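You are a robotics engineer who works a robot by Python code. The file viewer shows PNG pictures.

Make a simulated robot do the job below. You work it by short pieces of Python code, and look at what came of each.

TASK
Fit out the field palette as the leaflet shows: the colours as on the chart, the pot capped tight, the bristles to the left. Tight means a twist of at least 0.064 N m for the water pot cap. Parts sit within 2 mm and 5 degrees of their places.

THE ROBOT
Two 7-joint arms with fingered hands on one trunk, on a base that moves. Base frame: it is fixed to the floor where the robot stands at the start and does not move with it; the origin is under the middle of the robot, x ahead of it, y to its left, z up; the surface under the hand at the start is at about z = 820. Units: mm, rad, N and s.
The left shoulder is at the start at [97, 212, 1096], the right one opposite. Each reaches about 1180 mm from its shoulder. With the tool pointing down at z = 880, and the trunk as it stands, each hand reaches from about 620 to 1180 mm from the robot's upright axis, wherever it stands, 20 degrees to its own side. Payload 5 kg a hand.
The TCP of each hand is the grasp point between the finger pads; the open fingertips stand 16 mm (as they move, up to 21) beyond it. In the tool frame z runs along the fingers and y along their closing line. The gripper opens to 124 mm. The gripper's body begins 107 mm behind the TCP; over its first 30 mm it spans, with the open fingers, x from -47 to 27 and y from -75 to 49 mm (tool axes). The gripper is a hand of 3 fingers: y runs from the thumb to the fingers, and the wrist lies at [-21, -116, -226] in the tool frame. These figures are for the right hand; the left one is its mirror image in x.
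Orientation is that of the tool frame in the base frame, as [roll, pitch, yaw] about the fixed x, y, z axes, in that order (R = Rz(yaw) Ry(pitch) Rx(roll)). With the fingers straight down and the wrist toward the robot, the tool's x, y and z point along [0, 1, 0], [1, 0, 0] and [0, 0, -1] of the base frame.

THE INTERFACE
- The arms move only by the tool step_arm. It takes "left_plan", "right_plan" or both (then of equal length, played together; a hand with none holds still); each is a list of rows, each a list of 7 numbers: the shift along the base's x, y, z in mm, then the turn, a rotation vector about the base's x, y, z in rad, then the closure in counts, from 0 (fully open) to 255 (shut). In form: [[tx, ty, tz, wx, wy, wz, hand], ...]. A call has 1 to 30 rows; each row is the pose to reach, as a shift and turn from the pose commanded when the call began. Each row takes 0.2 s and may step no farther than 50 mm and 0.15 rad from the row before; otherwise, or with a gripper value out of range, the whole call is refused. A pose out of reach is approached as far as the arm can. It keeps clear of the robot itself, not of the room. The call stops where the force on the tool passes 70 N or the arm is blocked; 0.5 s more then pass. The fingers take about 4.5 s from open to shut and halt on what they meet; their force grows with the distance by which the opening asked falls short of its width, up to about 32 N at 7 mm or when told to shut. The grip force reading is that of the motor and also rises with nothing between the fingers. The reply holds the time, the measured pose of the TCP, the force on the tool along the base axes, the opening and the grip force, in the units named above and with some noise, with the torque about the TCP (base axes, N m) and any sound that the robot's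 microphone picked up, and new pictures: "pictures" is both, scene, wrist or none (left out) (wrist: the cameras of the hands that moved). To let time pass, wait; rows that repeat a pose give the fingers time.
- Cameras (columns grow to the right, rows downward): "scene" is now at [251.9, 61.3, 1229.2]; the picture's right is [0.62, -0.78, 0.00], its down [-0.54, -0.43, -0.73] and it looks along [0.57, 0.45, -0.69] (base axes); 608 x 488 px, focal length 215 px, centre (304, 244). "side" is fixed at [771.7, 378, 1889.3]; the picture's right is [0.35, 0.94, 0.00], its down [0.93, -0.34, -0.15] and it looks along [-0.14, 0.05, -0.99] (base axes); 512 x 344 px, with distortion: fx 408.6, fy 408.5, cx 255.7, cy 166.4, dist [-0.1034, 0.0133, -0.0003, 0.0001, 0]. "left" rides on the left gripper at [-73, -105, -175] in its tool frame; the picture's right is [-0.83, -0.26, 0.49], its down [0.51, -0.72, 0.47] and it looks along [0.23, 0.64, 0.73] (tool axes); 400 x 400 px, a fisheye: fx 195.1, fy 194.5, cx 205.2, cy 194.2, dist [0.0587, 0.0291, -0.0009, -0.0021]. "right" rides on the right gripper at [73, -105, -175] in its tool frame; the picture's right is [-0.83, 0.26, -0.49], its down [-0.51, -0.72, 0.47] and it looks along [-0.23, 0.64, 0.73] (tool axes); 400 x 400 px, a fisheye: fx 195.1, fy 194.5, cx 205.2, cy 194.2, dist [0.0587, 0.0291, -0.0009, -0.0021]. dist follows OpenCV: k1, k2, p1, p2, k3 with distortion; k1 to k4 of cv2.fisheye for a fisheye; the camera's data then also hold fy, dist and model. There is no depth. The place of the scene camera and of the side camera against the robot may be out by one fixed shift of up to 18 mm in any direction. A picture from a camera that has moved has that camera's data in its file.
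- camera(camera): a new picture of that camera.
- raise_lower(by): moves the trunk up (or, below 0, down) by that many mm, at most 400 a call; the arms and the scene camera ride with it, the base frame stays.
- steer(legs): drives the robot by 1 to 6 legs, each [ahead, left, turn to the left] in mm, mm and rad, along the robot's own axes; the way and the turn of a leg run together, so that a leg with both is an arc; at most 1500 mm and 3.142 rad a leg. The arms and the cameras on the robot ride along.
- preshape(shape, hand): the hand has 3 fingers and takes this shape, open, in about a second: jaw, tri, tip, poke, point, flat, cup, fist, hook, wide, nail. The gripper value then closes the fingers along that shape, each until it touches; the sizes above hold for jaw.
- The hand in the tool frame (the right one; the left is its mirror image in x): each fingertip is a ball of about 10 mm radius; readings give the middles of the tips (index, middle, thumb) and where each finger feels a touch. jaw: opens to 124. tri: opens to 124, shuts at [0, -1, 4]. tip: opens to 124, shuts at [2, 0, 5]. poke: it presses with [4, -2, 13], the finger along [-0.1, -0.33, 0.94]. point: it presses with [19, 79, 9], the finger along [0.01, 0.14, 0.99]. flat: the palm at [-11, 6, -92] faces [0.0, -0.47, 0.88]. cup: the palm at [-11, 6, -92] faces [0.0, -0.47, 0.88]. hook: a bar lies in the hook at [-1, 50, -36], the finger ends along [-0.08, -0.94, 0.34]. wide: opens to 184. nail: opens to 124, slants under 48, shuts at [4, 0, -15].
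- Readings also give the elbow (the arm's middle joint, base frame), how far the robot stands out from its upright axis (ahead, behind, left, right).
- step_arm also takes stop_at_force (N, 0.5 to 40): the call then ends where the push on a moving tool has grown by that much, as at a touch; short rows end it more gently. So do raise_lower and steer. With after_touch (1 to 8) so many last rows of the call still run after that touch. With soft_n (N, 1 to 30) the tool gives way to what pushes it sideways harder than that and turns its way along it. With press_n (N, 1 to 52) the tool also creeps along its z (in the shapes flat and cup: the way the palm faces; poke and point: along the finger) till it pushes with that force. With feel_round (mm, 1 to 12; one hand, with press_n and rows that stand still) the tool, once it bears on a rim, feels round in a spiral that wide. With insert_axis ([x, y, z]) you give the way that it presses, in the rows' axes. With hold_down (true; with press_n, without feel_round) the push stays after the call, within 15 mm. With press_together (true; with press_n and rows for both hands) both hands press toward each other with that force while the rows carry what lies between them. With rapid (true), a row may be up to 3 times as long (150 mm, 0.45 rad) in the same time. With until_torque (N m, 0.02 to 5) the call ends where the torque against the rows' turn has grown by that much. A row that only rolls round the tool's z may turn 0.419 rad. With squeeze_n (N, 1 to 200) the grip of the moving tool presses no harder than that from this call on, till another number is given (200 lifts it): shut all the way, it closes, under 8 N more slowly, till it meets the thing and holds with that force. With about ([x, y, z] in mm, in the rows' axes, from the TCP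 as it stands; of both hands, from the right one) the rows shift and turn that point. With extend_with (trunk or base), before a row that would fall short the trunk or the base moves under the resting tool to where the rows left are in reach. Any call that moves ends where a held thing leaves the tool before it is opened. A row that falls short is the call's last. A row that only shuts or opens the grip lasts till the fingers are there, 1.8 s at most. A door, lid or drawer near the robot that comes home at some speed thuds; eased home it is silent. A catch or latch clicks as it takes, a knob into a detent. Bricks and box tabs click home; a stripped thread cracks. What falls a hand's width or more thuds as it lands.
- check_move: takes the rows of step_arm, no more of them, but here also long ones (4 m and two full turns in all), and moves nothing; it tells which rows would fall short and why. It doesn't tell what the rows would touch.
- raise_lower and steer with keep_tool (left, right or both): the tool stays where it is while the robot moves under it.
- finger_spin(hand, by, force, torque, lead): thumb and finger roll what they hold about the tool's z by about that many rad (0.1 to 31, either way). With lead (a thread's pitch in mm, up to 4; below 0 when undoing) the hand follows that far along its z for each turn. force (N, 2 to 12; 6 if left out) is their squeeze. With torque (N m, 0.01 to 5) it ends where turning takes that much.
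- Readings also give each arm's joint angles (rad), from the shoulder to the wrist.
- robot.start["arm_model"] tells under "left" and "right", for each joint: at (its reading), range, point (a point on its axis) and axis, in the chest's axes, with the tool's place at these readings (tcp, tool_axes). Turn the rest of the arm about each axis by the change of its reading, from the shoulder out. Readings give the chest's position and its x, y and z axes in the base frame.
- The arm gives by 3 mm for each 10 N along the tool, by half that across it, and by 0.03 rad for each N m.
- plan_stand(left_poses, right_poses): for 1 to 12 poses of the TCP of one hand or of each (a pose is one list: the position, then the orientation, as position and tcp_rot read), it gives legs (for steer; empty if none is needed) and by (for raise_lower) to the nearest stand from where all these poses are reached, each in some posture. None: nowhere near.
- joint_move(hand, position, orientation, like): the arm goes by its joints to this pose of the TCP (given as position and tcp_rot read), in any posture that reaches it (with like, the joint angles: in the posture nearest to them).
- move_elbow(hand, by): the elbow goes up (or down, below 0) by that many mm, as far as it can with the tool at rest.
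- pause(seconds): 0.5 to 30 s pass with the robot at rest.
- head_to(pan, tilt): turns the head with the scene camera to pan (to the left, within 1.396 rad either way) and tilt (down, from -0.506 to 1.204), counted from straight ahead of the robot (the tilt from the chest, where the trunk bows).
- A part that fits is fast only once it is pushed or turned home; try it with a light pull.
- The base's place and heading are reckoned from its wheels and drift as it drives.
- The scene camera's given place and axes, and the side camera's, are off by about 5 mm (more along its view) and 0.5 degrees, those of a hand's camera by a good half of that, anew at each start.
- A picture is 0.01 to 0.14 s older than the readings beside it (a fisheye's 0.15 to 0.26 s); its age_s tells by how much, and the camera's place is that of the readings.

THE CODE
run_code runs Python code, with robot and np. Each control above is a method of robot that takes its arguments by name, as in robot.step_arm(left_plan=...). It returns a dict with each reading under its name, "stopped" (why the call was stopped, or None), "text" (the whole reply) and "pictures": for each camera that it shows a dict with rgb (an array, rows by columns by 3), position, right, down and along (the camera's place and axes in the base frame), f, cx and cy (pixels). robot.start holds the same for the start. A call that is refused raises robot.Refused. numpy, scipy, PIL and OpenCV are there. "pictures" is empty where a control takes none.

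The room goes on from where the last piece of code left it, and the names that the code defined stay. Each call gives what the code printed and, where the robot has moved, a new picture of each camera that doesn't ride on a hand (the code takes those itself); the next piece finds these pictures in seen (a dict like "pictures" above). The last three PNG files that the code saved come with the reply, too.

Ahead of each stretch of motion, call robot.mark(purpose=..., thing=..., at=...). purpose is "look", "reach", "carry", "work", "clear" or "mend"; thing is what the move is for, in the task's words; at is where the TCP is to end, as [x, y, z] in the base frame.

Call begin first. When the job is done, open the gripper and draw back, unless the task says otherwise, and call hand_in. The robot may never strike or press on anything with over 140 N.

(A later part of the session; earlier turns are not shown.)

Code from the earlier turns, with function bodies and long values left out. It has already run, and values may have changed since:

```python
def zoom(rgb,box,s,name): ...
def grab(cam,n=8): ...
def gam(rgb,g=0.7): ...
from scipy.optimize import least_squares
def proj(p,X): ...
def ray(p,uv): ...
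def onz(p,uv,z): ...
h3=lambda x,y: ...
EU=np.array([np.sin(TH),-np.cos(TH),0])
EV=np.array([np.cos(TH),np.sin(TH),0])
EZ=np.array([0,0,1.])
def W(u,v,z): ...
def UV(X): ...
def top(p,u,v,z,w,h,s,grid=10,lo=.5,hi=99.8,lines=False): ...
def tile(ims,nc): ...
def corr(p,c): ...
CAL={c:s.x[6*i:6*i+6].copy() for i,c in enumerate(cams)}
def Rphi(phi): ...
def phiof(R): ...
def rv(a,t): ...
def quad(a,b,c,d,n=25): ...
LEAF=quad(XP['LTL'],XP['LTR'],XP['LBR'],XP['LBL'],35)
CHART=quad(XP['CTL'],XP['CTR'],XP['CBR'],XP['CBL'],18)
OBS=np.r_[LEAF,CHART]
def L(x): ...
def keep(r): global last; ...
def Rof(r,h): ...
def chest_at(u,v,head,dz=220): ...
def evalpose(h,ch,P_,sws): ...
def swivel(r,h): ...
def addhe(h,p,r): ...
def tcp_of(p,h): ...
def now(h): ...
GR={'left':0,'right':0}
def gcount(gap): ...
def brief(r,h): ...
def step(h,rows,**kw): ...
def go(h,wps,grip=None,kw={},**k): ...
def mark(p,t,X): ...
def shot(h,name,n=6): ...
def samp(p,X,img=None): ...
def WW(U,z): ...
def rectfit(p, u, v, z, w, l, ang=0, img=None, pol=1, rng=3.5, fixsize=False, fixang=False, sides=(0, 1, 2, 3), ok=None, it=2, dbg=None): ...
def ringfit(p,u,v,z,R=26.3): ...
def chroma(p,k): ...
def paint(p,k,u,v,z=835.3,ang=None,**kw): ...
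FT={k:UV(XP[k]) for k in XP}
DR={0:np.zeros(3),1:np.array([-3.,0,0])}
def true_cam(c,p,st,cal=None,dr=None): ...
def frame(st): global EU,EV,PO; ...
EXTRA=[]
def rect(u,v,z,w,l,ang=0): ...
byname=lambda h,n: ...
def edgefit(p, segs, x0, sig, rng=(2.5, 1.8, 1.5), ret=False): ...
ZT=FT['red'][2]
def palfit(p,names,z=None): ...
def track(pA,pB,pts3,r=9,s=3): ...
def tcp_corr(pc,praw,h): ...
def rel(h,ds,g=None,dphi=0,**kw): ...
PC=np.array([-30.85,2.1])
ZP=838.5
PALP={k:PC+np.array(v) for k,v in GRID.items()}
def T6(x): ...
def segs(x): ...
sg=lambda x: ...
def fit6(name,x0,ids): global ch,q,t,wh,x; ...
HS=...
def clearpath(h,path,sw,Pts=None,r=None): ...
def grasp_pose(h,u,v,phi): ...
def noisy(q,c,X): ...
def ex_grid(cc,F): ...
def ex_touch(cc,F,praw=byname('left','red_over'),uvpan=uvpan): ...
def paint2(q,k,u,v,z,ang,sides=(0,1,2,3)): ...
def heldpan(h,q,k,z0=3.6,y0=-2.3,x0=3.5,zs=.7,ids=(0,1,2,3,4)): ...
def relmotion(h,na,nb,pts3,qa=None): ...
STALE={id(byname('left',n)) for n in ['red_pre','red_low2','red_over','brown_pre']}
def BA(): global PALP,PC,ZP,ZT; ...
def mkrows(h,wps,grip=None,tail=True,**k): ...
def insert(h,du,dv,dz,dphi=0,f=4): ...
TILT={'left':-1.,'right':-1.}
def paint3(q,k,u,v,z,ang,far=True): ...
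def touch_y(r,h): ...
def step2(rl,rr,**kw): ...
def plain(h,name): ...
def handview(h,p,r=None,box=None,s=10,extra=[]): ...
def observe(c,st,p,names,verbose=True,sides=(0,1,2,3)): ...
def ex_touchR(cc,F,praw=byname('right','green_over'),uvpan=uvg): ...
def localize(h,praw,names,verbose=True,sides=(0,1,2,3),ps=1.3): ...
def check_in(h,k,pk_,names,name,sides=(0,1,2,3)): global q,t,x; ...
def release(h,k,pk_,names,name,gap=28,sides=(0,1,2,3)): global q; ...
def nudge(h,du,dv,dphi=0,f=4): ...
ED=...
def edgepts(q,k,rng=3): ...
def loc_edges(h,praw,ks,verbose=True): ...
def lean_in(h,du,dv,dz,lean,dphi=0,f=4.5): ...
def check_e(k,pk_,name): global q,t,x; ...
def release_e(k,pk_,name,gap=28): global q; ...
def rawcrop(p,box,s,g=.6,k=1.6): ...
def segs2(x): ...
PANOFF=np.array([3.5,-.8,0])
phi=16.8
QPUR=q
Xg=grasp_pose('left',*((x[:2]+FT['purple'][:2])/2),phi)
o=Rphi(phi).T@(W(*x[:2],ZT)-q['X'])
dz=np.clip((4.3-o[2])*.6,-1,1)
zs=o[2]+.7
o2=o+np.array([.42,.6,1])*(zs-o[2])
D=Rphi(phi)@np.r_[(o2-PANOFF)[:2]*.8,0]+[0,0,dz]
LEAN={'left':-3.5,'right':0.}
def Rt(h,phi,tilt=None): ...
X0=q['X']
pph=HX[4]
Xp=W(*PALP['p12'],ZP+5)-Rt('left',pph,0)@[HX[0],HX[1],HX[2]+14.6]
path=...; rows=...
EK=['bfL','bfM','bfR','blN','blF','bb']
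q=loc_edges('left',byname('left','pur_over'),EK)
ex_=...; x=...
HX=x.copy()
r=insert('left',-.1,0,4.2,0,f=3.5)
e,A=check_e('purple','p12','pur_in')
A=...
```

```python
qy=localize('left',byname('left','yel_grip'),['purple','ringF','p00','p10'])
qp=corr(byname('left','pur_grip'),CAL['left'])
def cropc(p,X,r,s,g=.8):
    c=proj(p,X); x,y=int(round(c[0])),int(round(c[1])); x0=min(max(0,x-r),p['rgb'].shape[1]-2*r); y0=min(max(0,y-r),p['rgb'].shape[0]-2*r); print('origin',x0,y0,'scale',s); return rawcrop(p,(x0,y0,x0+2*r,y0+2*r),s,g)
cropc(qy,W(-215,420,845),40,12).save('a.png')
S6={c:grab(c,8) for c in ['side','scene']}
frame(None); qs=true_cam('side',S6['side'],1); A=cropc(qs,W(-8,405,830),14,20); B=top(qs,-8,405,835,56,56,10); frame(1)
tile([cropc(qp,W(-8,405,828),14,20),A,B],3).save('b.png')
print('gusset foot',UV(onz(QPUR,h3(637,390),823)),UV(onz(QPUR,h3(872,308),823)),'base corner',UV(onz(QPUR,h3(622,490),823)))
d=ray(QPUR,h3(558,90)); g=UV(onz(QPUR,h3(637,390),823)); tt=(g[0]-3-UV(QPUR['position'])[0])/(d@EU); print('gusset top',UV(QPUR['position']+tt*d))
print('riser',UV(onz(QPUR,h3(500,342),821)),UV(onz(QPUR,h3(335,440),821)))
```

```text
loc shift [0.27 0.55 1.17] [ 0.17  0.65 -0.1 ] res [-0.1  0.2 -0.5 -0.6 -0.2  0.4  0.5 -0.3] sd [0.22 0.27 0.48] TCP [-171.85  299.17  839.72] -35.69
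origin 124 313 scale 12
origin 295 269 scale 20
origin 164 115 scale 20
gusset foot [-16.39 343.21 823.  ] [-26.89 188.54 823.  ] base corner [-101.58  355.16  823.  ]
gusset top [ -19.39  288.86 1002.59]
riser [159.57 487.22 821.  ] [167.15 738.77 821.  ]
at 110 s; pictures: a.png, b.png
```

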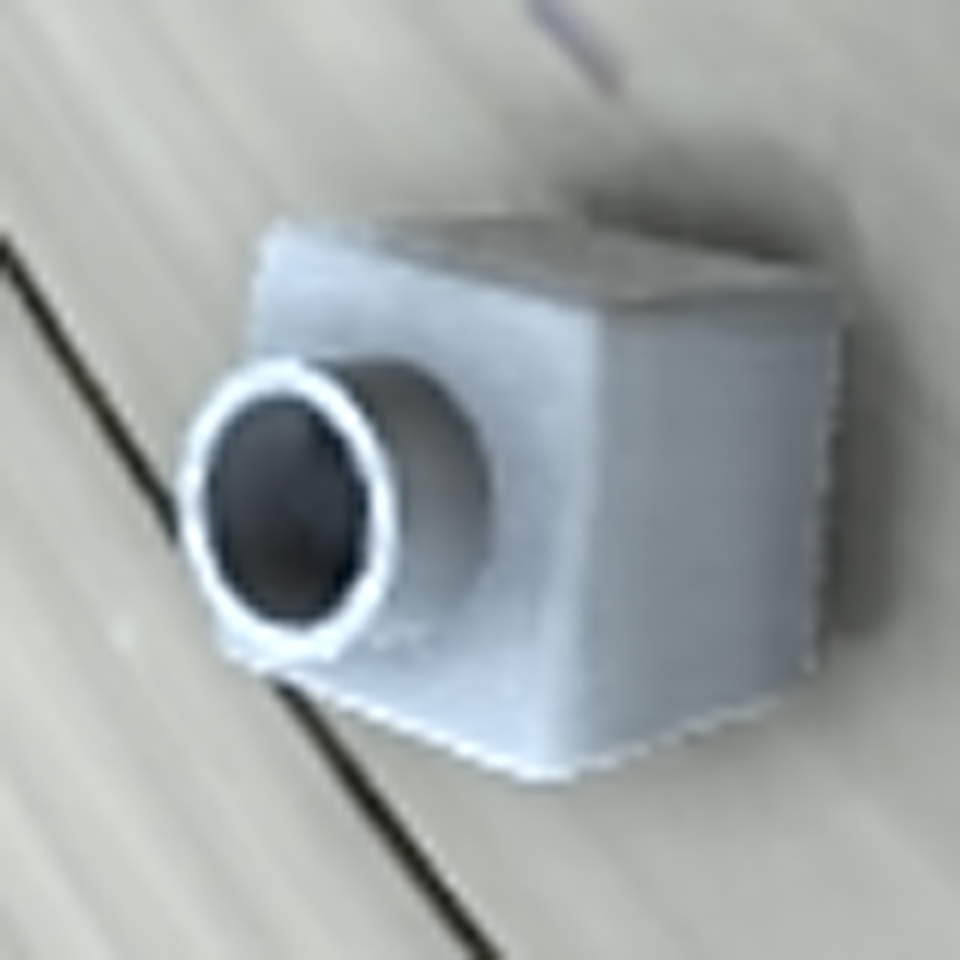

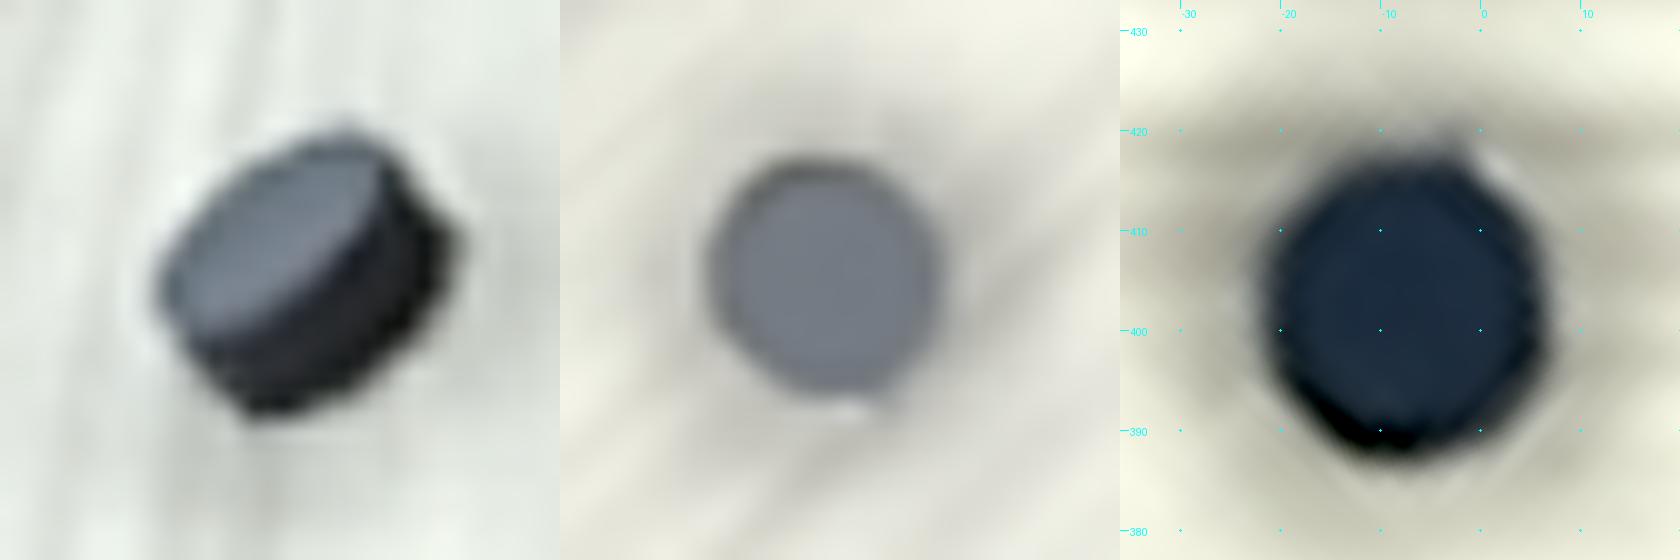

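```python
ZTAB=ZT-14.7
cp=lambda x,y:np.array([124+(x+.5)/12-.5,313+(y+.5)/12-.5])
tops=[cp(268,218),cp(607,310),cp(555,787),cp(215,645)]; bots=[None,cp(843,280),cp(812,680),None]
print([UV(onz(qy,b,ZTAB)) for b in bots if b is not None],[UV(onz(qy,b,853)) for b in tops])
def potpts(y):
    a=np.radians(y[2]); e1=np.array([np.cos(a),np.sin(a)]); e2=np.array([-e1[1],e1[0]])
    return [y[:2]+y[3]/2*(s1*e1+s2*e2) for s1,s2 in [(1,-1),(-1,-1),(-1,1),(1,1)]]
def f(y):
    P_=potpts(y); r=[proj(qy,W(*P_[i],y[4]))-tops[i] for i in range(4)]+[proj(qy,W(*P_[i],ZTAB))-bots[i] for i in (1,2)]+[proj(qy,W(*y[:2],y[5]))-cp(288,510)]
    return np.concatenate(r)
s=least_squares(f,[-215,420,37,37,853,865]); print(s.x,s.fun); POT=s.x
print('neck r',[np.linalg.norm(UV(onz(qy,cp(*c),POT[5]))[:2]-POT[:2]) for c in [(178,505),(397,510),(285,357),(295,662),(207,505),(368,510)]])
cq=lambda x,y:np.array([164+(x+.5)/20-.5,115+(y+.5)/20-.5])
b1,b2=UV(onz(qp,cq(243,415),ZTAB)),UV(onz(qp,cq(460,230),ZTAB)); print(b1,b2,np.linalg.norm(b1-b2))
for z in [832,834,836]: print(z,UV(onz(qp,cq(160,315),z)),UV(onz(qp,cq(378,140),z)))
```

```text
[array([-219.8 ,  395.03,  820.77]), array([-239.  ,  424.38,  820.77])] [array([-188.38,  414.82,  853.  ]), array([-219.35,  395.16,  853.  ]), array([-239.06,  426.69,  853.  ]), array([-208.23,  445.88,  853.  ])]
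[-214.48  419.55   32.57   36.14  854.43  866.77] [-0.07  0.27 -0.24  0.15  0.15 -0.52 -0.03 -0.11  0.34 -0.2  -0.06  0.76 -0.04 -0.27]
neck r [np.float64(11.940641319723255), np.float64(11.060822485850544), np.float64(11.265417229146749), np.float64(11.525219425260344), np.float64(8.684301443972233), np.float64(8.203118412841304)]
[-12.62 416.45 820.77] [  1.01 390.65 820.77] 29.189011275973403
832 [ -5.93 419.64 832.  ] [  5.58 393.52 832.  ]
834 [ -9.54 417.63 834.  ] [  1.84 391.8  834.  ]
836 [-13.15 415.61 836.  ] [ -1.9  390.08 836.  ]
at 110 s; pictures: none, as the robot has not moved
```

```python
LEAN={'left':0.,'right':0.}
frame(1)
Wf=lambda k:W(*FT[k])
def mkobs():
    global OBS,LEAF,CHART,GUS
    LEAF=quad(Wf('LTL'),Wf('LTR'),Wf('LBR'),Wf('LBL'),40); CHART=quad(Wf('CTL'),Wf('CTR'),Wf('CBR'),Wf('CBL'),18)
    GUS=quad(W(-19,289,1010),W(-19,289,1010),W(-16.4,345,823),W(-26,170,823),20); OBS=np.r_[LEAF,CHART,GUS]
mkobs(); print(FT['LTL'],FT['CTR'])
for stand in [(-330,-465,-30),(-370,-465,-35),(-400,-460,-35),(-400,-470,-45),(-450,-470,-45)]:
    ch=chest_at(*stand); print(stand)
    for ph in [-5,-15,-25]: print('   cap',ph,evalpose('left',ch,(-7,401,837,ph),[70,90,110]))
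    print('   L',{k:evalpose('left',ch,v,[90])[0][1:] for k,v in dict(pot=(-214,420,851,33),pp90=(94,24,865,90),pp130=(94,24,880,130),pp0=(94,24,880,0),ppm=(94,24,880,-70),pl=(-227,-58,842,-45),pl0=(-227,-58,842,0),pl45=(-31,24,868,45),pl90=(-31,24,868,90),mid=(-215,120,920,10)).items()})
    print('   R',{k:evalpose('right',ch,v,[80])[0][1:] for k,v in dict(brush=(320,52,845,93),pb=(22,-56,850,90),pl=(-227,-58,842,135),pl180=(-227,-58,842,180),pl45=(-31,24,868,45),pl90=(-31,24,868,90)).items()})
for ph in [-5,-15,-25]:
    X=W(-7,401,837); R=Rt('left',ph); Hc=X+HS[:,:3]@R.T; print(ph,(np.linalg.norm(Hc[:,None]-OBS[None],axis=2).min(1)-HS[:,3]).round())
print(UV(np.r_[last['robot x, y, heading'][:2],0]))
sc_=corr(S6['scene'],CAL['scene'])
print('flask leaflet base',UV(onz(sc_,(182,222),821)),'cup',UV(onz(corr(byname('right','green_over'),CAL['right']),h3(795,265),821)),'flask',UV(onz(corr(byname('right','green_over'),CAL['right']),h3(758,190),821)))
```

```text
[-102.74  313.53 1083.76] [-337.56  182.37  971.57]
(-330, -465, -30)
   cap -5 [(70, 0.92, 49), (90, 0.92, 53), (110, 0.72, 55)]
   cap -15 [(70, 0.83, 46), (90, 0.83, 51), (110, 0.6, 53)]
   cap -25 [(70, 0.73, 41), (90, 0.73, 47), (110, 0.53, 50)]
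   L {'pot': (0.92, 89), 'pp90': (0.25, 195), 'pp130': (0.06, 190), 'pp0': (0.5, 145), 'ppm': (0.87, 84), 'pl': (0.15, 94), 'pl0': (-0.01, 145), 'pl45': (0.19, 137), 'pl90': (0.19, 174), 'mid': (0.2, 116)}
   R {'brush': (0.87, 252), 'pb': (0.45, 356), 'pl': (0.46, 317), 'pl180': (0.5, 240), 'pl45': (0.49, 284), 'pl90': (0.56, 297)}
(-370, -465, -35)
   cap -5 [(70, 0.91, 51), (90, 0.91, 56), (110, 0.74, 57)]
   cap -15 [(70, 0.82, 48), (90, 0.82, 54), (110, 0.62, 56)]
   cap -25 [(70, 0.72, 44), (90, 0.72, 50), (110, 0.54, 52)]
   L {'pot': (0.91, 92), 'pp90': (0.24, 195), 'pp130': (0.06, 192), 'pp0': (0.53, 143), 'ppm': (0.91, 83), 'pl': (0.16, 85), 'pl0': (-0.01, 131), 'pl45': (0.22, 134), 'pl90': (0.18, 172), 'mid': (0.19, 112)}
   R {'brush': (0.73, 252), 'pb': (0.54, 356), 'pl': (0.51, 317), 'pl180': (0.47, 240), 'pl45': (0.56, 284), 'pl90': (0.64, 297)}
(-400, -460, -35)
   cap -5 [(70, 0.87, 53), (90, 0.87, 57), (110, 0.73, 58)]
   cap -15 [(70, 0.78, 50), (90, 0.78, 56), (110, 0.61, 57)]
   cap -25 [(70, 0.67, 46), (90, 0.67, 51), (110, 0.53, 53)]
   L {'pot': (0.92, 97), 'pp90': (0.26, 201), 'pp130': (0.06, 201), 'pp0': (0.59, 142), 'ppm': (0.9, 84), 'pl': (0.18, 79), 'pl0': (0.01, 115), 'pl45': (0.27, 135), 'pl90': (0.19, 175), 'mid': (0.21, 111)}
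   R {'brush': (0.72, 252), 'pb': (0.57, 356), 'pl': (0.51, 317), 'pl180': (0.52, 240), 'pl45': (0.6, 284), 'pl90': (0.66, 297)}
(-400, -470, -45)
   cap -5 [(70, 0.92, 52), (90, 0.94, 56), (110, 0.79, 58)]
   cap -15 [(70, 0.84, 49), (90, 0.86, 55), (110, 0.67, 58)]
   cap -25 [(70, 0.74, 45), (90, 0.76, 51), (110, 0.59, 54)]
   L {'pot': (0.89, 89), 'pp90': (0.21, 187), 'pp130': (0.03, 181), 'pp0': (0.51, 140), 'ppm': (0.88, 80), 'pl': (0.14, 85), 'pl0': (-0.02, 134), 'pl45': (0.21, 128), 'pl90': (0.15, 160), 'mid': (0.18, 110)}
   R {'brush': (0.42, 252), 'pb': (0.68, 356), 'pl': (0.45, 317), 'pl180': (0.32, 240), 'pl45': (0.41, 284), 'pl90': (0.54, 297)}
(-450, -470, -45)
   cap -5 [(70, 0.85, 53), (90, 0.85, 57), (110, 0.76, 58)]
   cap -15 [(70, 0.75, 50), (90, 0.75, 55), (110, 0.63, 57)]
   cap -25 [(70, 0.64, 45), (90, 0.64, 50), (110, 0.55, 53)]
   L {'pot': (0.92, 96), 'pp90': (0.24, 188), 'pp130': (0.04, 204), 'pp0': (0.62, 142), 'ppm': (0.9, 84), 'pl': (0.19, 75), 'pl0': (0.02, 111), 'pl45': (0.3, 130), 'pl90': (0.17, 165), 'mid': (0.22, 107)}
   R {'brush': (0.01, 252), 'pb': (0.76, 356), 'pl': (0.52, 317), 'pl180': (0.38, 240), 'pl45': (0.47, 284), 'pl90': (0.57, 297)}
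-5 [51. 63. 71. 71. 49. 69. 58. 83. 64. 94. 64. 97. 66. 90. 91. 36. 74.]
-15 [ 55.  70.  78.  78.  44.  65.  51.  79.  57.  89.  58.  93.  68.  97. 104.  57.  90.]
-25 [ 60.  76.  85.  84.  38.  61.  44.  73.  49.  83.  52.  88.  69. 103. 116.  76. 105.]
[ -68.97 -545.67    0.  ]
flask leaflet base [-866.11  270.54  821.  ] cup [-980.95  111.08  821.  ] flask [-1361.84    13.29   821.  ]
at 110 s; pictures: none, as the robot has not moved
```

```python
XL,_=now('left'); mark('clear','purple colour pan',XL+[0,0,85])
r=go('left',[(XL+[0,0,35],-4),(XL+[0,0,85]+10*EV,14)],gcount(42),gfrac=(.4,1),tail=False,blend=20)
shot('left','pal6')
mark('reach','water pot',W(-214,420,851))
x0,y0,h0=r['robot x, y, heading']; d=rv(EZ,-h0)@(W(-350,-475,0)-[x0,y0,0]); th=np.radians(-28)-h0; al=rv(EZ,-th/2)@d*(th/2)/np.sin(th/2); print(al,th)
r=keep(robot.steer(legs=[[float(al[0]),float(al[1]),float(th)]])); print(r['stopped'],r['robot x, y, heading'],UV(np.r_[r['robot x, y, heading'][:2],0])); brief(r,'left'); brief(r,'right')
p=shot('left','B0'); p2=shot('right','B0'); zoom(gam(p['rgb']),(0,0,400,400),3,'a.png')
tile([top(p,-10,0,ZP,300,190,3,20),top(p2,-10,0,ZP,300,190,3,20)],2).save('b.png')
```

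```text
t=111.6 stop=None uv=[ 20.63   9.34 941.57] phi=13.78 tilt=[14.04  1.34] F=[0.6, -0.2, -0.2] T=[0.01, -0.02, -0.03] gap=40.6 gf=0.0 tips=[[-9.5, 30.5, 5.3], [15.5, 30.5, 4.8], [-0.2, -31.1, 3.7]] elbow=[-536.33  -67.56 1183.5 ]
    left joints allow a turn about the tool's z of : [3.491, -2.443]
[-107.81  272.04    0.  ] -0.4836921905584123
None [9.2, 429.1, -0.485] [-340.96 -474.5     0.  ]
t=114.7 stop=None uv=[ -9.9  -25.51 940.01] phi=-13.88 tilt=[ 9.62 -3.9 ] F=[0.3, -0.4, 0.2] T=[0.03, -0.01, 0.01] gap=40.7 gf=0.1 tips=[[-9.5, 30.5, 5.3], [15.5, 30.5, 4.8], [0.3, -31.7, 4.4]] elbow=[-538.94  165.02 1179.9 ]
t=114.7 stop=None uv=[ 248.33 -136.23  959.16] phi=67.25 tilt=[ 9.81 12.69] F=[-0.3, -0.3, -0.9] T=[0.05, 0.0, 0.02] gap=31.6 gf=0.0 tips=[[8.0, 26.0, 5.4], [-16.6, 25.6, 5.1], [-0.9, -27.3, 4.5]] elbow=[ 277.79 -693.43 1176.2 ]
at 115 s; pictures: scene, side, a.png, b.png
```

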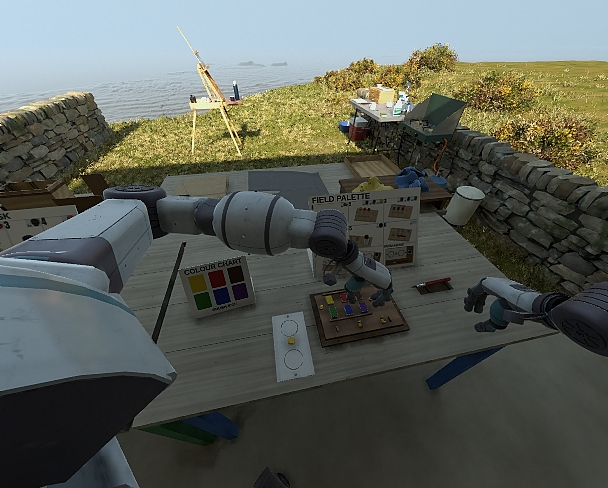

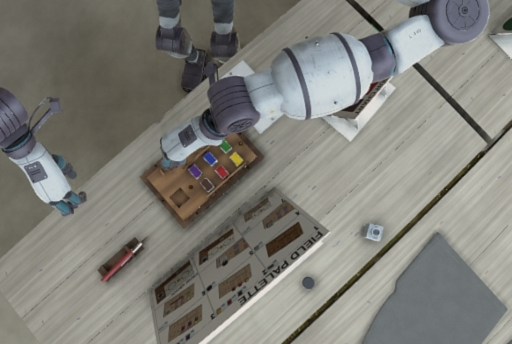

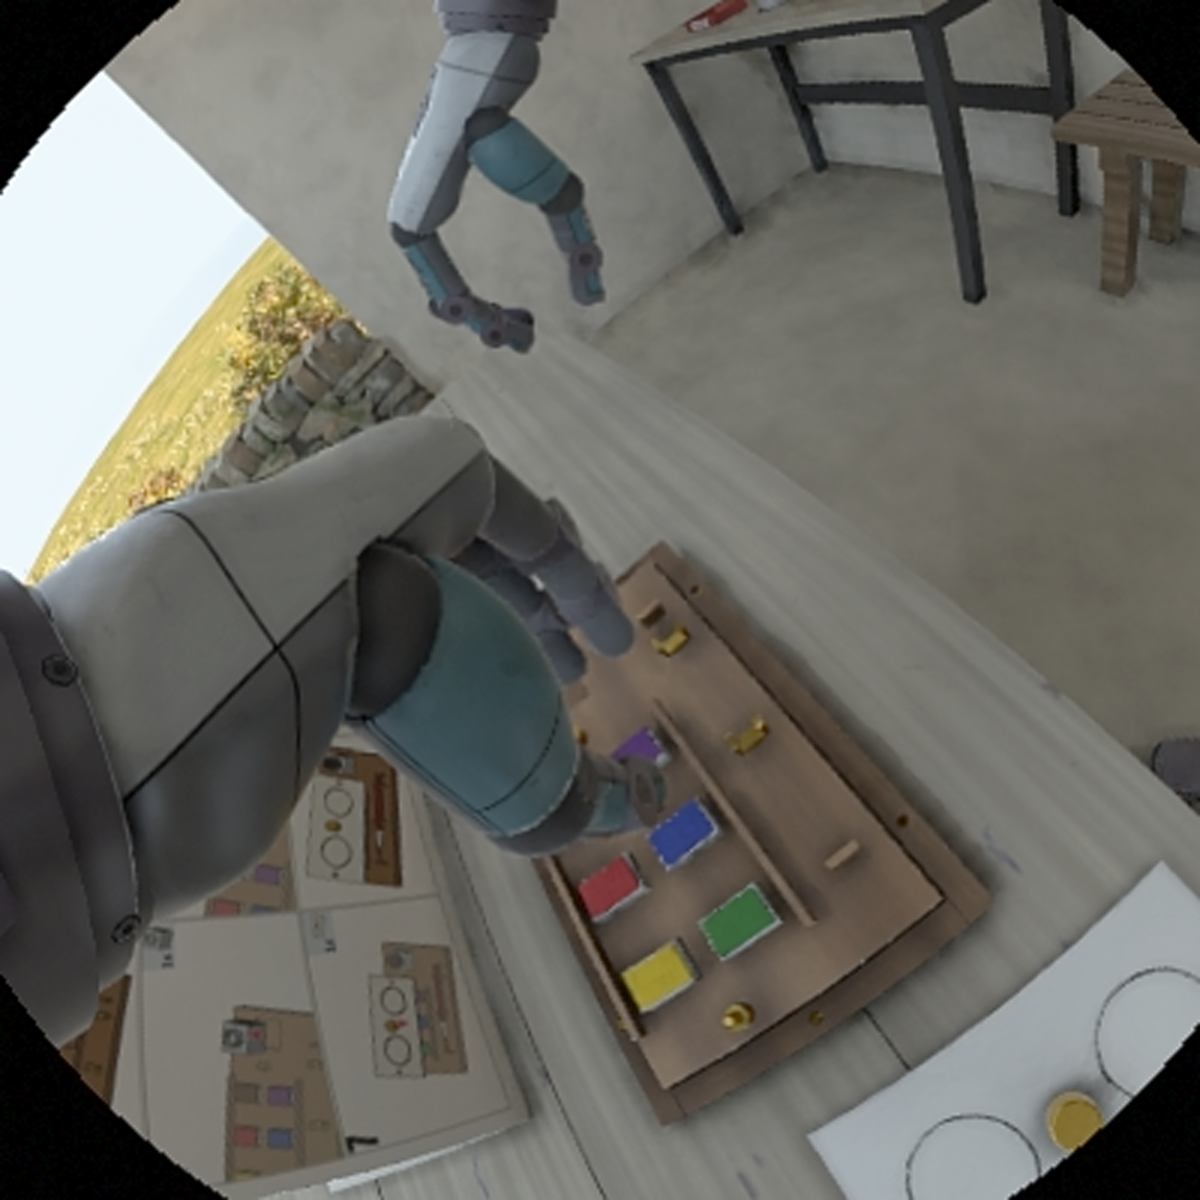

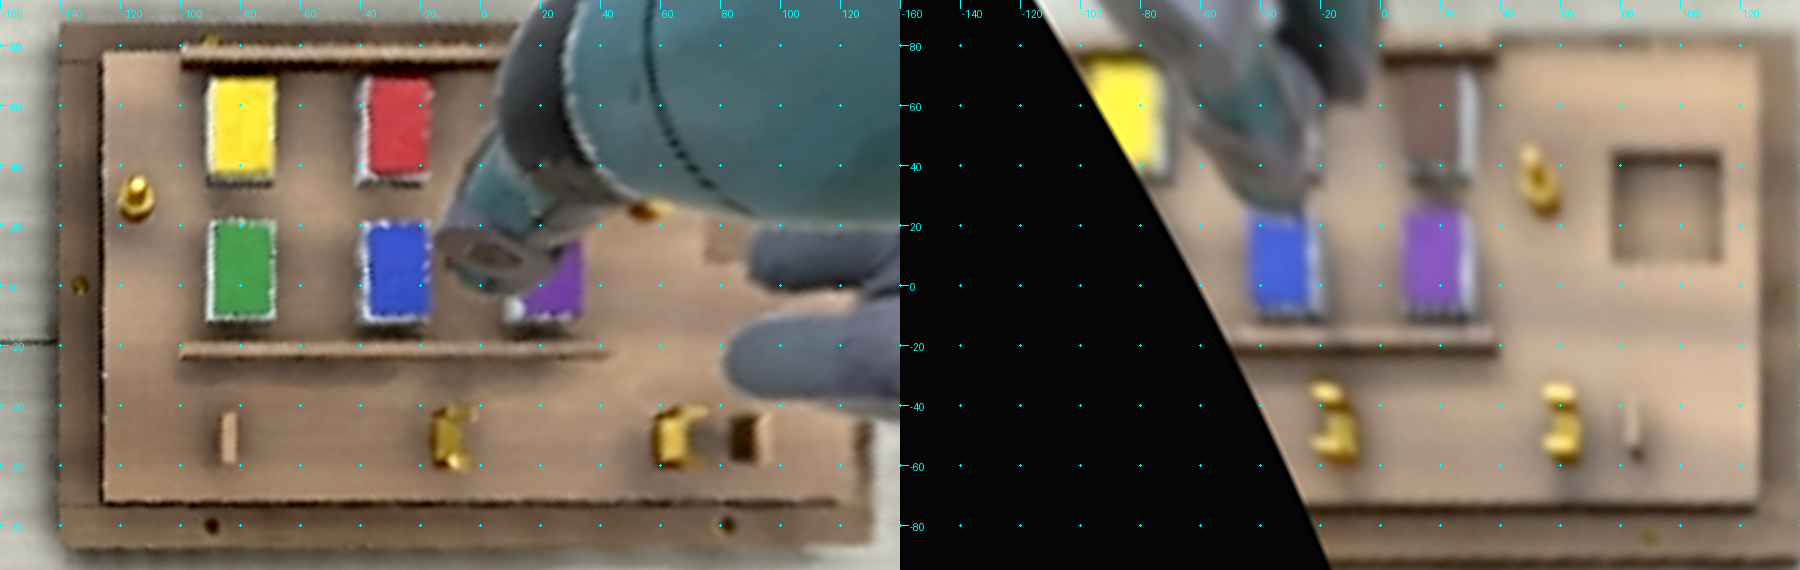

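```python
DR[2]=DR[1]+[-.5,-2,0]; STAND=2
for n in ['pur_rel','pal6']: observe('left',1,byname('left',n),['sgreen','syellow','sblue','sred'],False)
observe('left',1,byname('left','blue_rel'),['sgreen','syellow'],False)
STALE|={id(byname('left','pal6')),id(byname('right','green_over'))}
observe('right',1,byname('right','green_rel'),['p11','p12','sred','ringN'],False,sides=(0,1,2))
observe('left',2,byname('left','B0'),['sgreen','syellow','sblue','sred'])
observe('right',2,byname('right','B0'),['sblue','ppot'])
EXTRA.append(lambda cc,F:np.concatenate([np.r_[(F[k][:2]-F[b][:2])/.35,(F[k][2]-F['sred'][2])/.15] for k,b in [('sgreen','p10'),('syellow','p00'),('sblue','p11'),('sred','p01')]]))
PC_old=PC.copy(); pur_old=FT['purple'].copy(); BA(); mkobs()
dpc=PC-PC_old; print(dpc)
for k in ED: a,b,zi,n,pol=ED[k]; ED[k]=(tuple(np.array(a)+dpc),tuple(np.array(b)+dpc),zi,n,pol)
POT[:2]+=(FT['purple']-pur_old)[:2]; ZTAB=ZT-14.7
phi=33; Xg=W(*POT[:2],ZTAB+30.5)-Rphi(phi)@[2.5,-.5,0]
rows,path=mkrows('left',[(W(-215,110,945),10),(W(-245,330,940),28),(Xg+[0,0,80],phi),(Xg+[0,0,42],phi)],gcount(56),blend=70,vmax=42,gfrac=(.1,.6)); sw=swivel(last,'left'); print(sw); clearpath('left',path,sw[1]-10)
print(robot.check_move(left_plan=rows)['text'])
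mark('reach','water pot',Xg); r=step('left',rows); print(swivel(r,'left'))
shot('left','pot_pre'); q=plain('left','pot_pre')
def potwire(y,z0):
    P_=potpts(y); c=np.linspace(0,6.28,30)
    return [([W(*a,z0) for a in P_],'lime'),([W(*a,z0+y[4]-820.8) for a in P_],'cyan'),([W(y[0]+11.5*np.cos(a),y[1]+11.5*np.sin(a),z0+y[5]-820.8) for a in c],'red')]
handview('left',q,extra=potwire(POT,ZTAB)).save('a.png')
```

```text
left 2 sgreen [-81.19   0.95  89.38  29.46  18.65] 0.06
left 2 syellow [-81.21  47.26  89.51  30.56  18.49] 0.05
left 2 sblue [-31.09   0.6   92.11  29.91  19.38] 0.07
left 2 sred [-30.98  47.21  89.1   30.1   18.73] 0.05
right 2 sblue [-28.78  -1.39  91.9   27.33  19.13] 0.14
right 2 ppot [95.18 23.84 -0.   37.81 37.59] 0.11
left [ 0.59 -0.73  2.93 -0.36  0.69 -2.47] [0.57 0.49 1.01 1.33 1.58 1.29]
right [-2.36 -0.26  0.73 -0.38  1.82 -0.41] [0.91 0.87 0.97 1.86 2.05 1.41]
drift {0: array([0., 0., 0.]), 1: array([-1.83, -0.31, -1.56]), 2: array([-2.98, -2.15, -4.65])} rms 0.6222497189371694
{'blue': [-372.2, 313.1, 835.1], 'brown': [-205.9, 97.6, 835.0], 'ferr': [274.5, 49.2, 841.9], 'green': [272.0, -120.2, 835.0], 'holeF': [-226.7, 26.9, 823.5], 'holeN': [-227.6, -143.5, 823.9], 'knob': [-227.1, -58.0, 841.5], 'p00': [-81.2, 46.9, 838.5], 'p01': [-31.2, 46.9, 838.5], 'p02': [18.8, 46.9, 838.5], 'p10': [-81.3, 1.0, 838.5], 'p11': [-31.2, 0.9, 838.5], 'p12': [18.8, 0.9, 838.5], 'pottop': [-215.1, 419.7, 864.3], 'ppot': [93.6, 24.0, 838.6], 'purple': [-251.2, 343.5, 835.1], 'red': [-397.8, -61.2, 835.0], 'red2': [-326.3, -65.2, 835.0], 'ringF': [-226.9, -13.0, 823.3], 'ringN': [-227.5, -104.7, 823.1], 'sblue': [-31.2, 0.6, 847.2], 'sgreen': [-81.4, 1.0, 847.3], 'sred': [-31.3, 47.2, 847.3], 'syellow': [-81.4, 47.2, 847.3], 'yellow': [-171.6, 303.4, 835.0]}
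[-0.08  0.05]
(np.float64(6.730157299495347), 82)
17 rows; min hand clr, arm clr, joint margin, elbow z: [  44.   77.   20. 1072.] [ 9 16  5  7]
every row is in reach
left fingertips at the last pose, as now bent (base frame): [[907.0, 614.0, 889.0], [920.0, 633.0, 889.0], [861.0, 657.0, 889.0]]
t=118.7 stop=None uv=[-213.58  417.79  894.73] phi=32.70 tilt=[15.81 11.18] F=[0.0, -0.3, -0.3] T=[-0.01, 0.02, 0.02] gap=54.3 gf=0.1 tips=[[-8.8, 36.6, 5.0], [16.2, 36.5, 5.7], [0.2, -39.2, 3.6]] elbow=[-672.79  130.92 1250.9 ]
    left joints allow a turn about the tool's z of : [2.793, -2.967]
(np.float64(1.7740452716989086), 106)
at 119 s; pictures: scene, side, a.png
```

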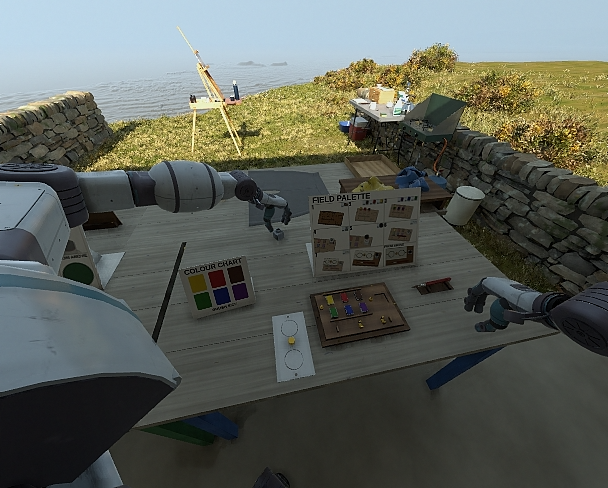

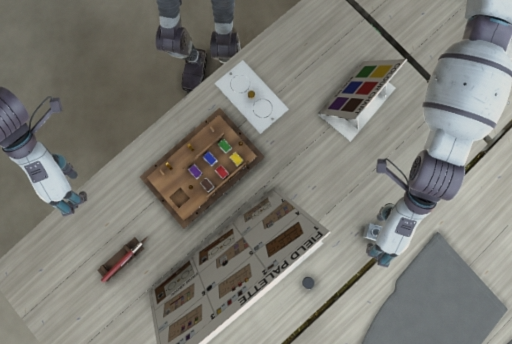

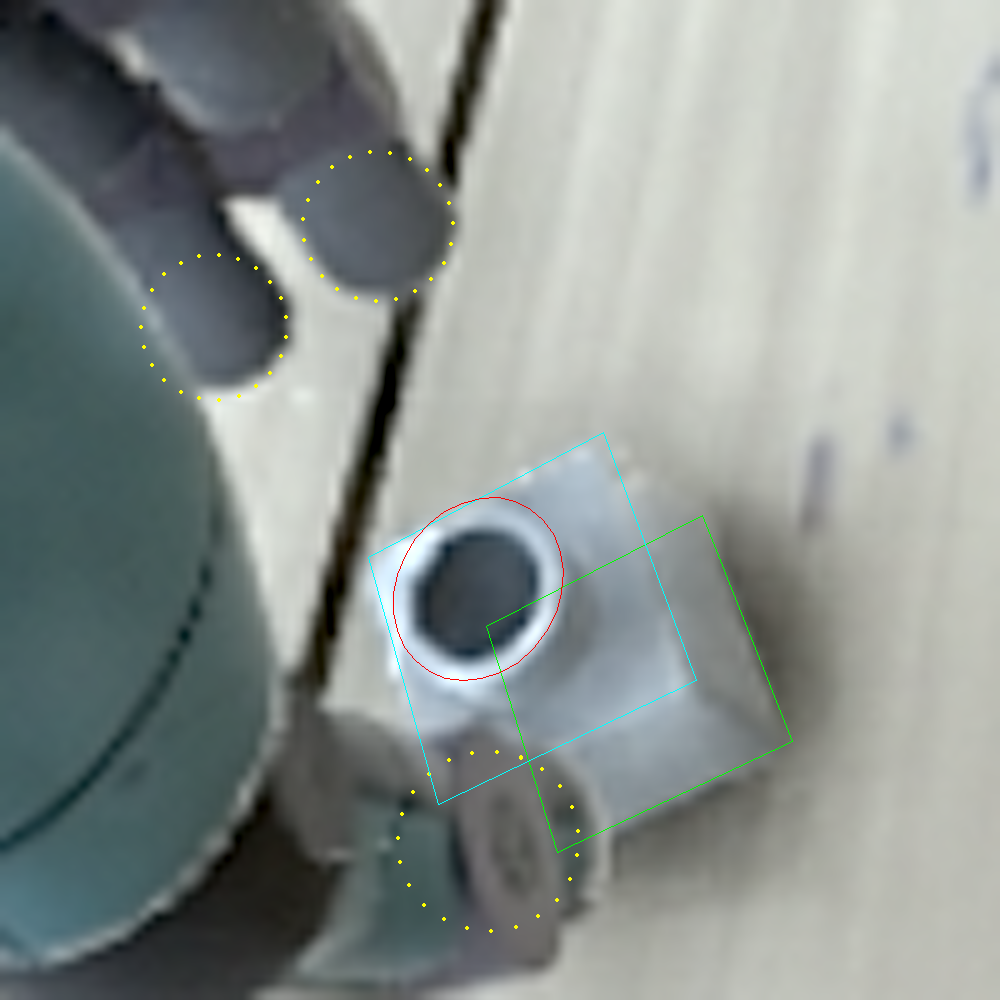

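```python
rows,path=mkrows('left',[(Xg,phi)],vmax=16,start=((path[-1][0]+q['X'])/2,q['R']),tail=False)
rows[-1][6]=gcount(50); rows.append(rows[-1][:6]+[255.])
r=step('left',rows,squeeze_n=8)
shot('left','pot_grip'); q=plain('left','pot_grip')
def circfit(q,u,v,z,R,pol,arc=None,img=None,fixR=False,rngs=(3,1.8)):
    x=np.array([u,v,R],float); a=np.radians(np.arange(0,360,5.) if arc is None else np.array(arc,float)); n=np.c_[np.cos(a),np.sin(a)]
    for rng in rngs:
        t=np.linspace(-rng,rng,61); g=pol*np.gradient(samp(q,WW(x[:2]+n[:,None]*(x[2]+t)[None,:,None],z),img),axis=1); k=g.argmax(1)
        w=np.clip(g-.55*g.max(1,keepdims=True),0,None)*(np.abs(t[None]-t[k][:,None])<1.5); o=(w@t)/np.maximum(w.sum(1),1e-9); m=(k>1)&(k<59)&(g.max(1)>0); E=(x[:2]+n*(x[2]+o)[:,None])[m]
        s=least_squares(lambda y:np.r_[np.linalg.norm(E-y[:2],axis=1)-y[2],(y[2]-R)*(30 if fixR else 0)],x,loss='soft_l1',f_scale=.25); x=s.x
    return x,float(np.median(np.abs(s.fun)))
c,e=circfit(q,*POT[:2],ZTAB+46,8.5,1); print(c,e,Rphi(phi).T@(W(c[0],c[1],ZTAB+46)-q['X']))
y=POT.copy(); y[:2]=c[:2]
tile([rawcrop(q,(175,195,255,275),10),handview('left',q,box=(175,195,255,275),extra=potwire(y,ZTAB))],2).save('a.png')
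```

```text
t=121.5 stop=None uv=[-212.48  418.12  851.48] phi=33.20 tilt=[15.19 11.99] F=[0.2, 0.5, 0.8] T=[0.02, 0.0, 0.0] gap=30.9 gf=7.4 tips=[[-7.6, 23.8, 4.9], [17.0, 24.3, 5.1], [-0.2, -27.9, 3.6]] elbow=[-661.55  135.58 1236.1 ]
    left_touch : [[-7.8, 17.0, 5.0], [15.4, 16.5, 4.8], [-0.4, -20.6, 4.4]]
    left joints allow a turn about the tool's z of : [2.793, -2.967]
[-215.15  420.7     8.5 ] 0.1999678963045035 [  3.27  -0.57 -15.29]
at 122 s; pictures: scene, side, a.png
```

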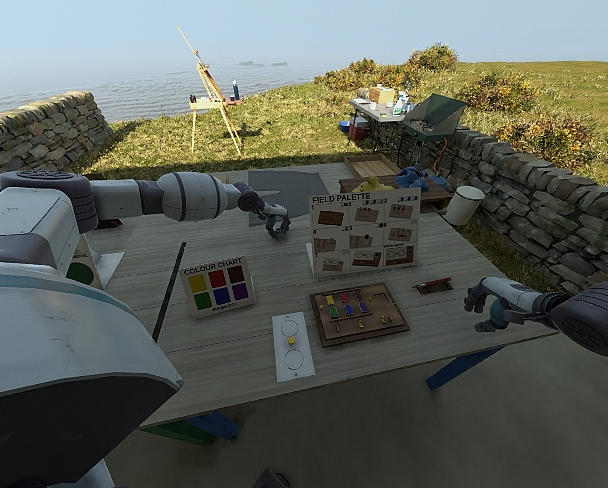

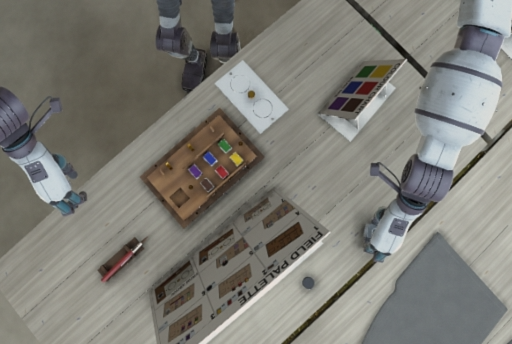

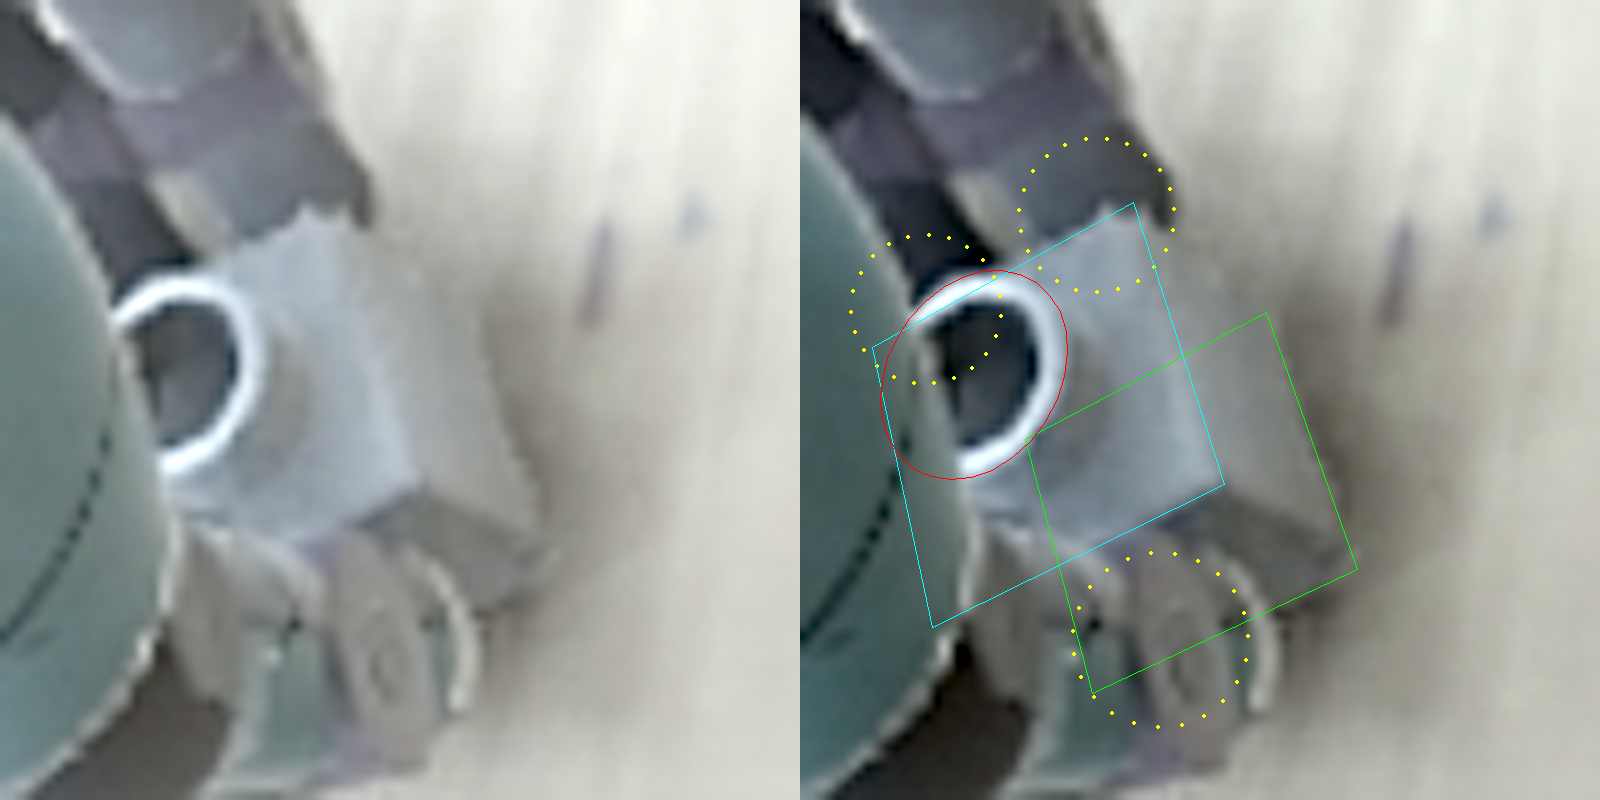

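```python
X0=q['X']; pph=90.3; HP=np.array([3.0,-1.5,X0[2]-ZTAB]); Xp=W(*PALP['ppot'],ZP+5)-Rphi(pph)@HP
rows,path=mkrows('left',[(X0+[0,0,70]-15*EV,33),(W(-225,250,935),30),(W(-185,85,935),40),(Xp+[0,0,48]-25*EU,pph-3),(Xp+[0,0,18],pph),(Xp,pph)],vmax=40,blend=50,start=q['st']); clearpath('left',path,90)
print(robot.check_move(left_plan=rows)['text'])
mark('carry','water pot',Xp-[0,0,11]); r=step('left',rows)
p=shot('left','pot_over'); zoom(gam(p['rgb']),(0,0,400,400),3,'b.png'); print(UV(Xp),UV(r['left_position']))
p2=shot('right','pot_over')
tile([rawcrop(p,(175,195,255,275),10),cropc(p2,W(94,24,850),40,10)],2).save('a.png')
```

```text
20 rows; min hand clr, arm clr, joint margin, elbow z: [  56.   93.    8. 1156.] [ 6  0 10  0]
every row is in reach
left fingertips at the last pose, as now bent (base frame): [[662.0, 207.0, 870.0], [654.0, 229.0, 870.0], [611.0, 194.0, 870.0]]
t=126.2 stop=None uv=[ 97.31  23.91 874.44] phi=90.19 tilt=[ 1.7  11.26] F=[0.2, -0.5, 0.7] T=[0.04, 0.03, 0.02] gap=30.5 gf=8.0 tips=[[-7.6, 23.8, 4.9], [17.0, 24.3, 5.1], [-0.2, -27.9, 3.6]] elbow=[-321.9   103.87 1069.5 ]
    left_touch : [[-8.3, 17.3, 5.4], [16.4, 17.1, 4.6], [0.0, -19.7, 4.3]]
    left joints allow a turn about the tool's z of : [4.887, -0.873]
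[ 96.64  25.53 874.21] [ 96.87  25.17 873.5 ]
origin 52 113 scale 10
at 126 s; pictures: scene, side, b.png, a.png
```

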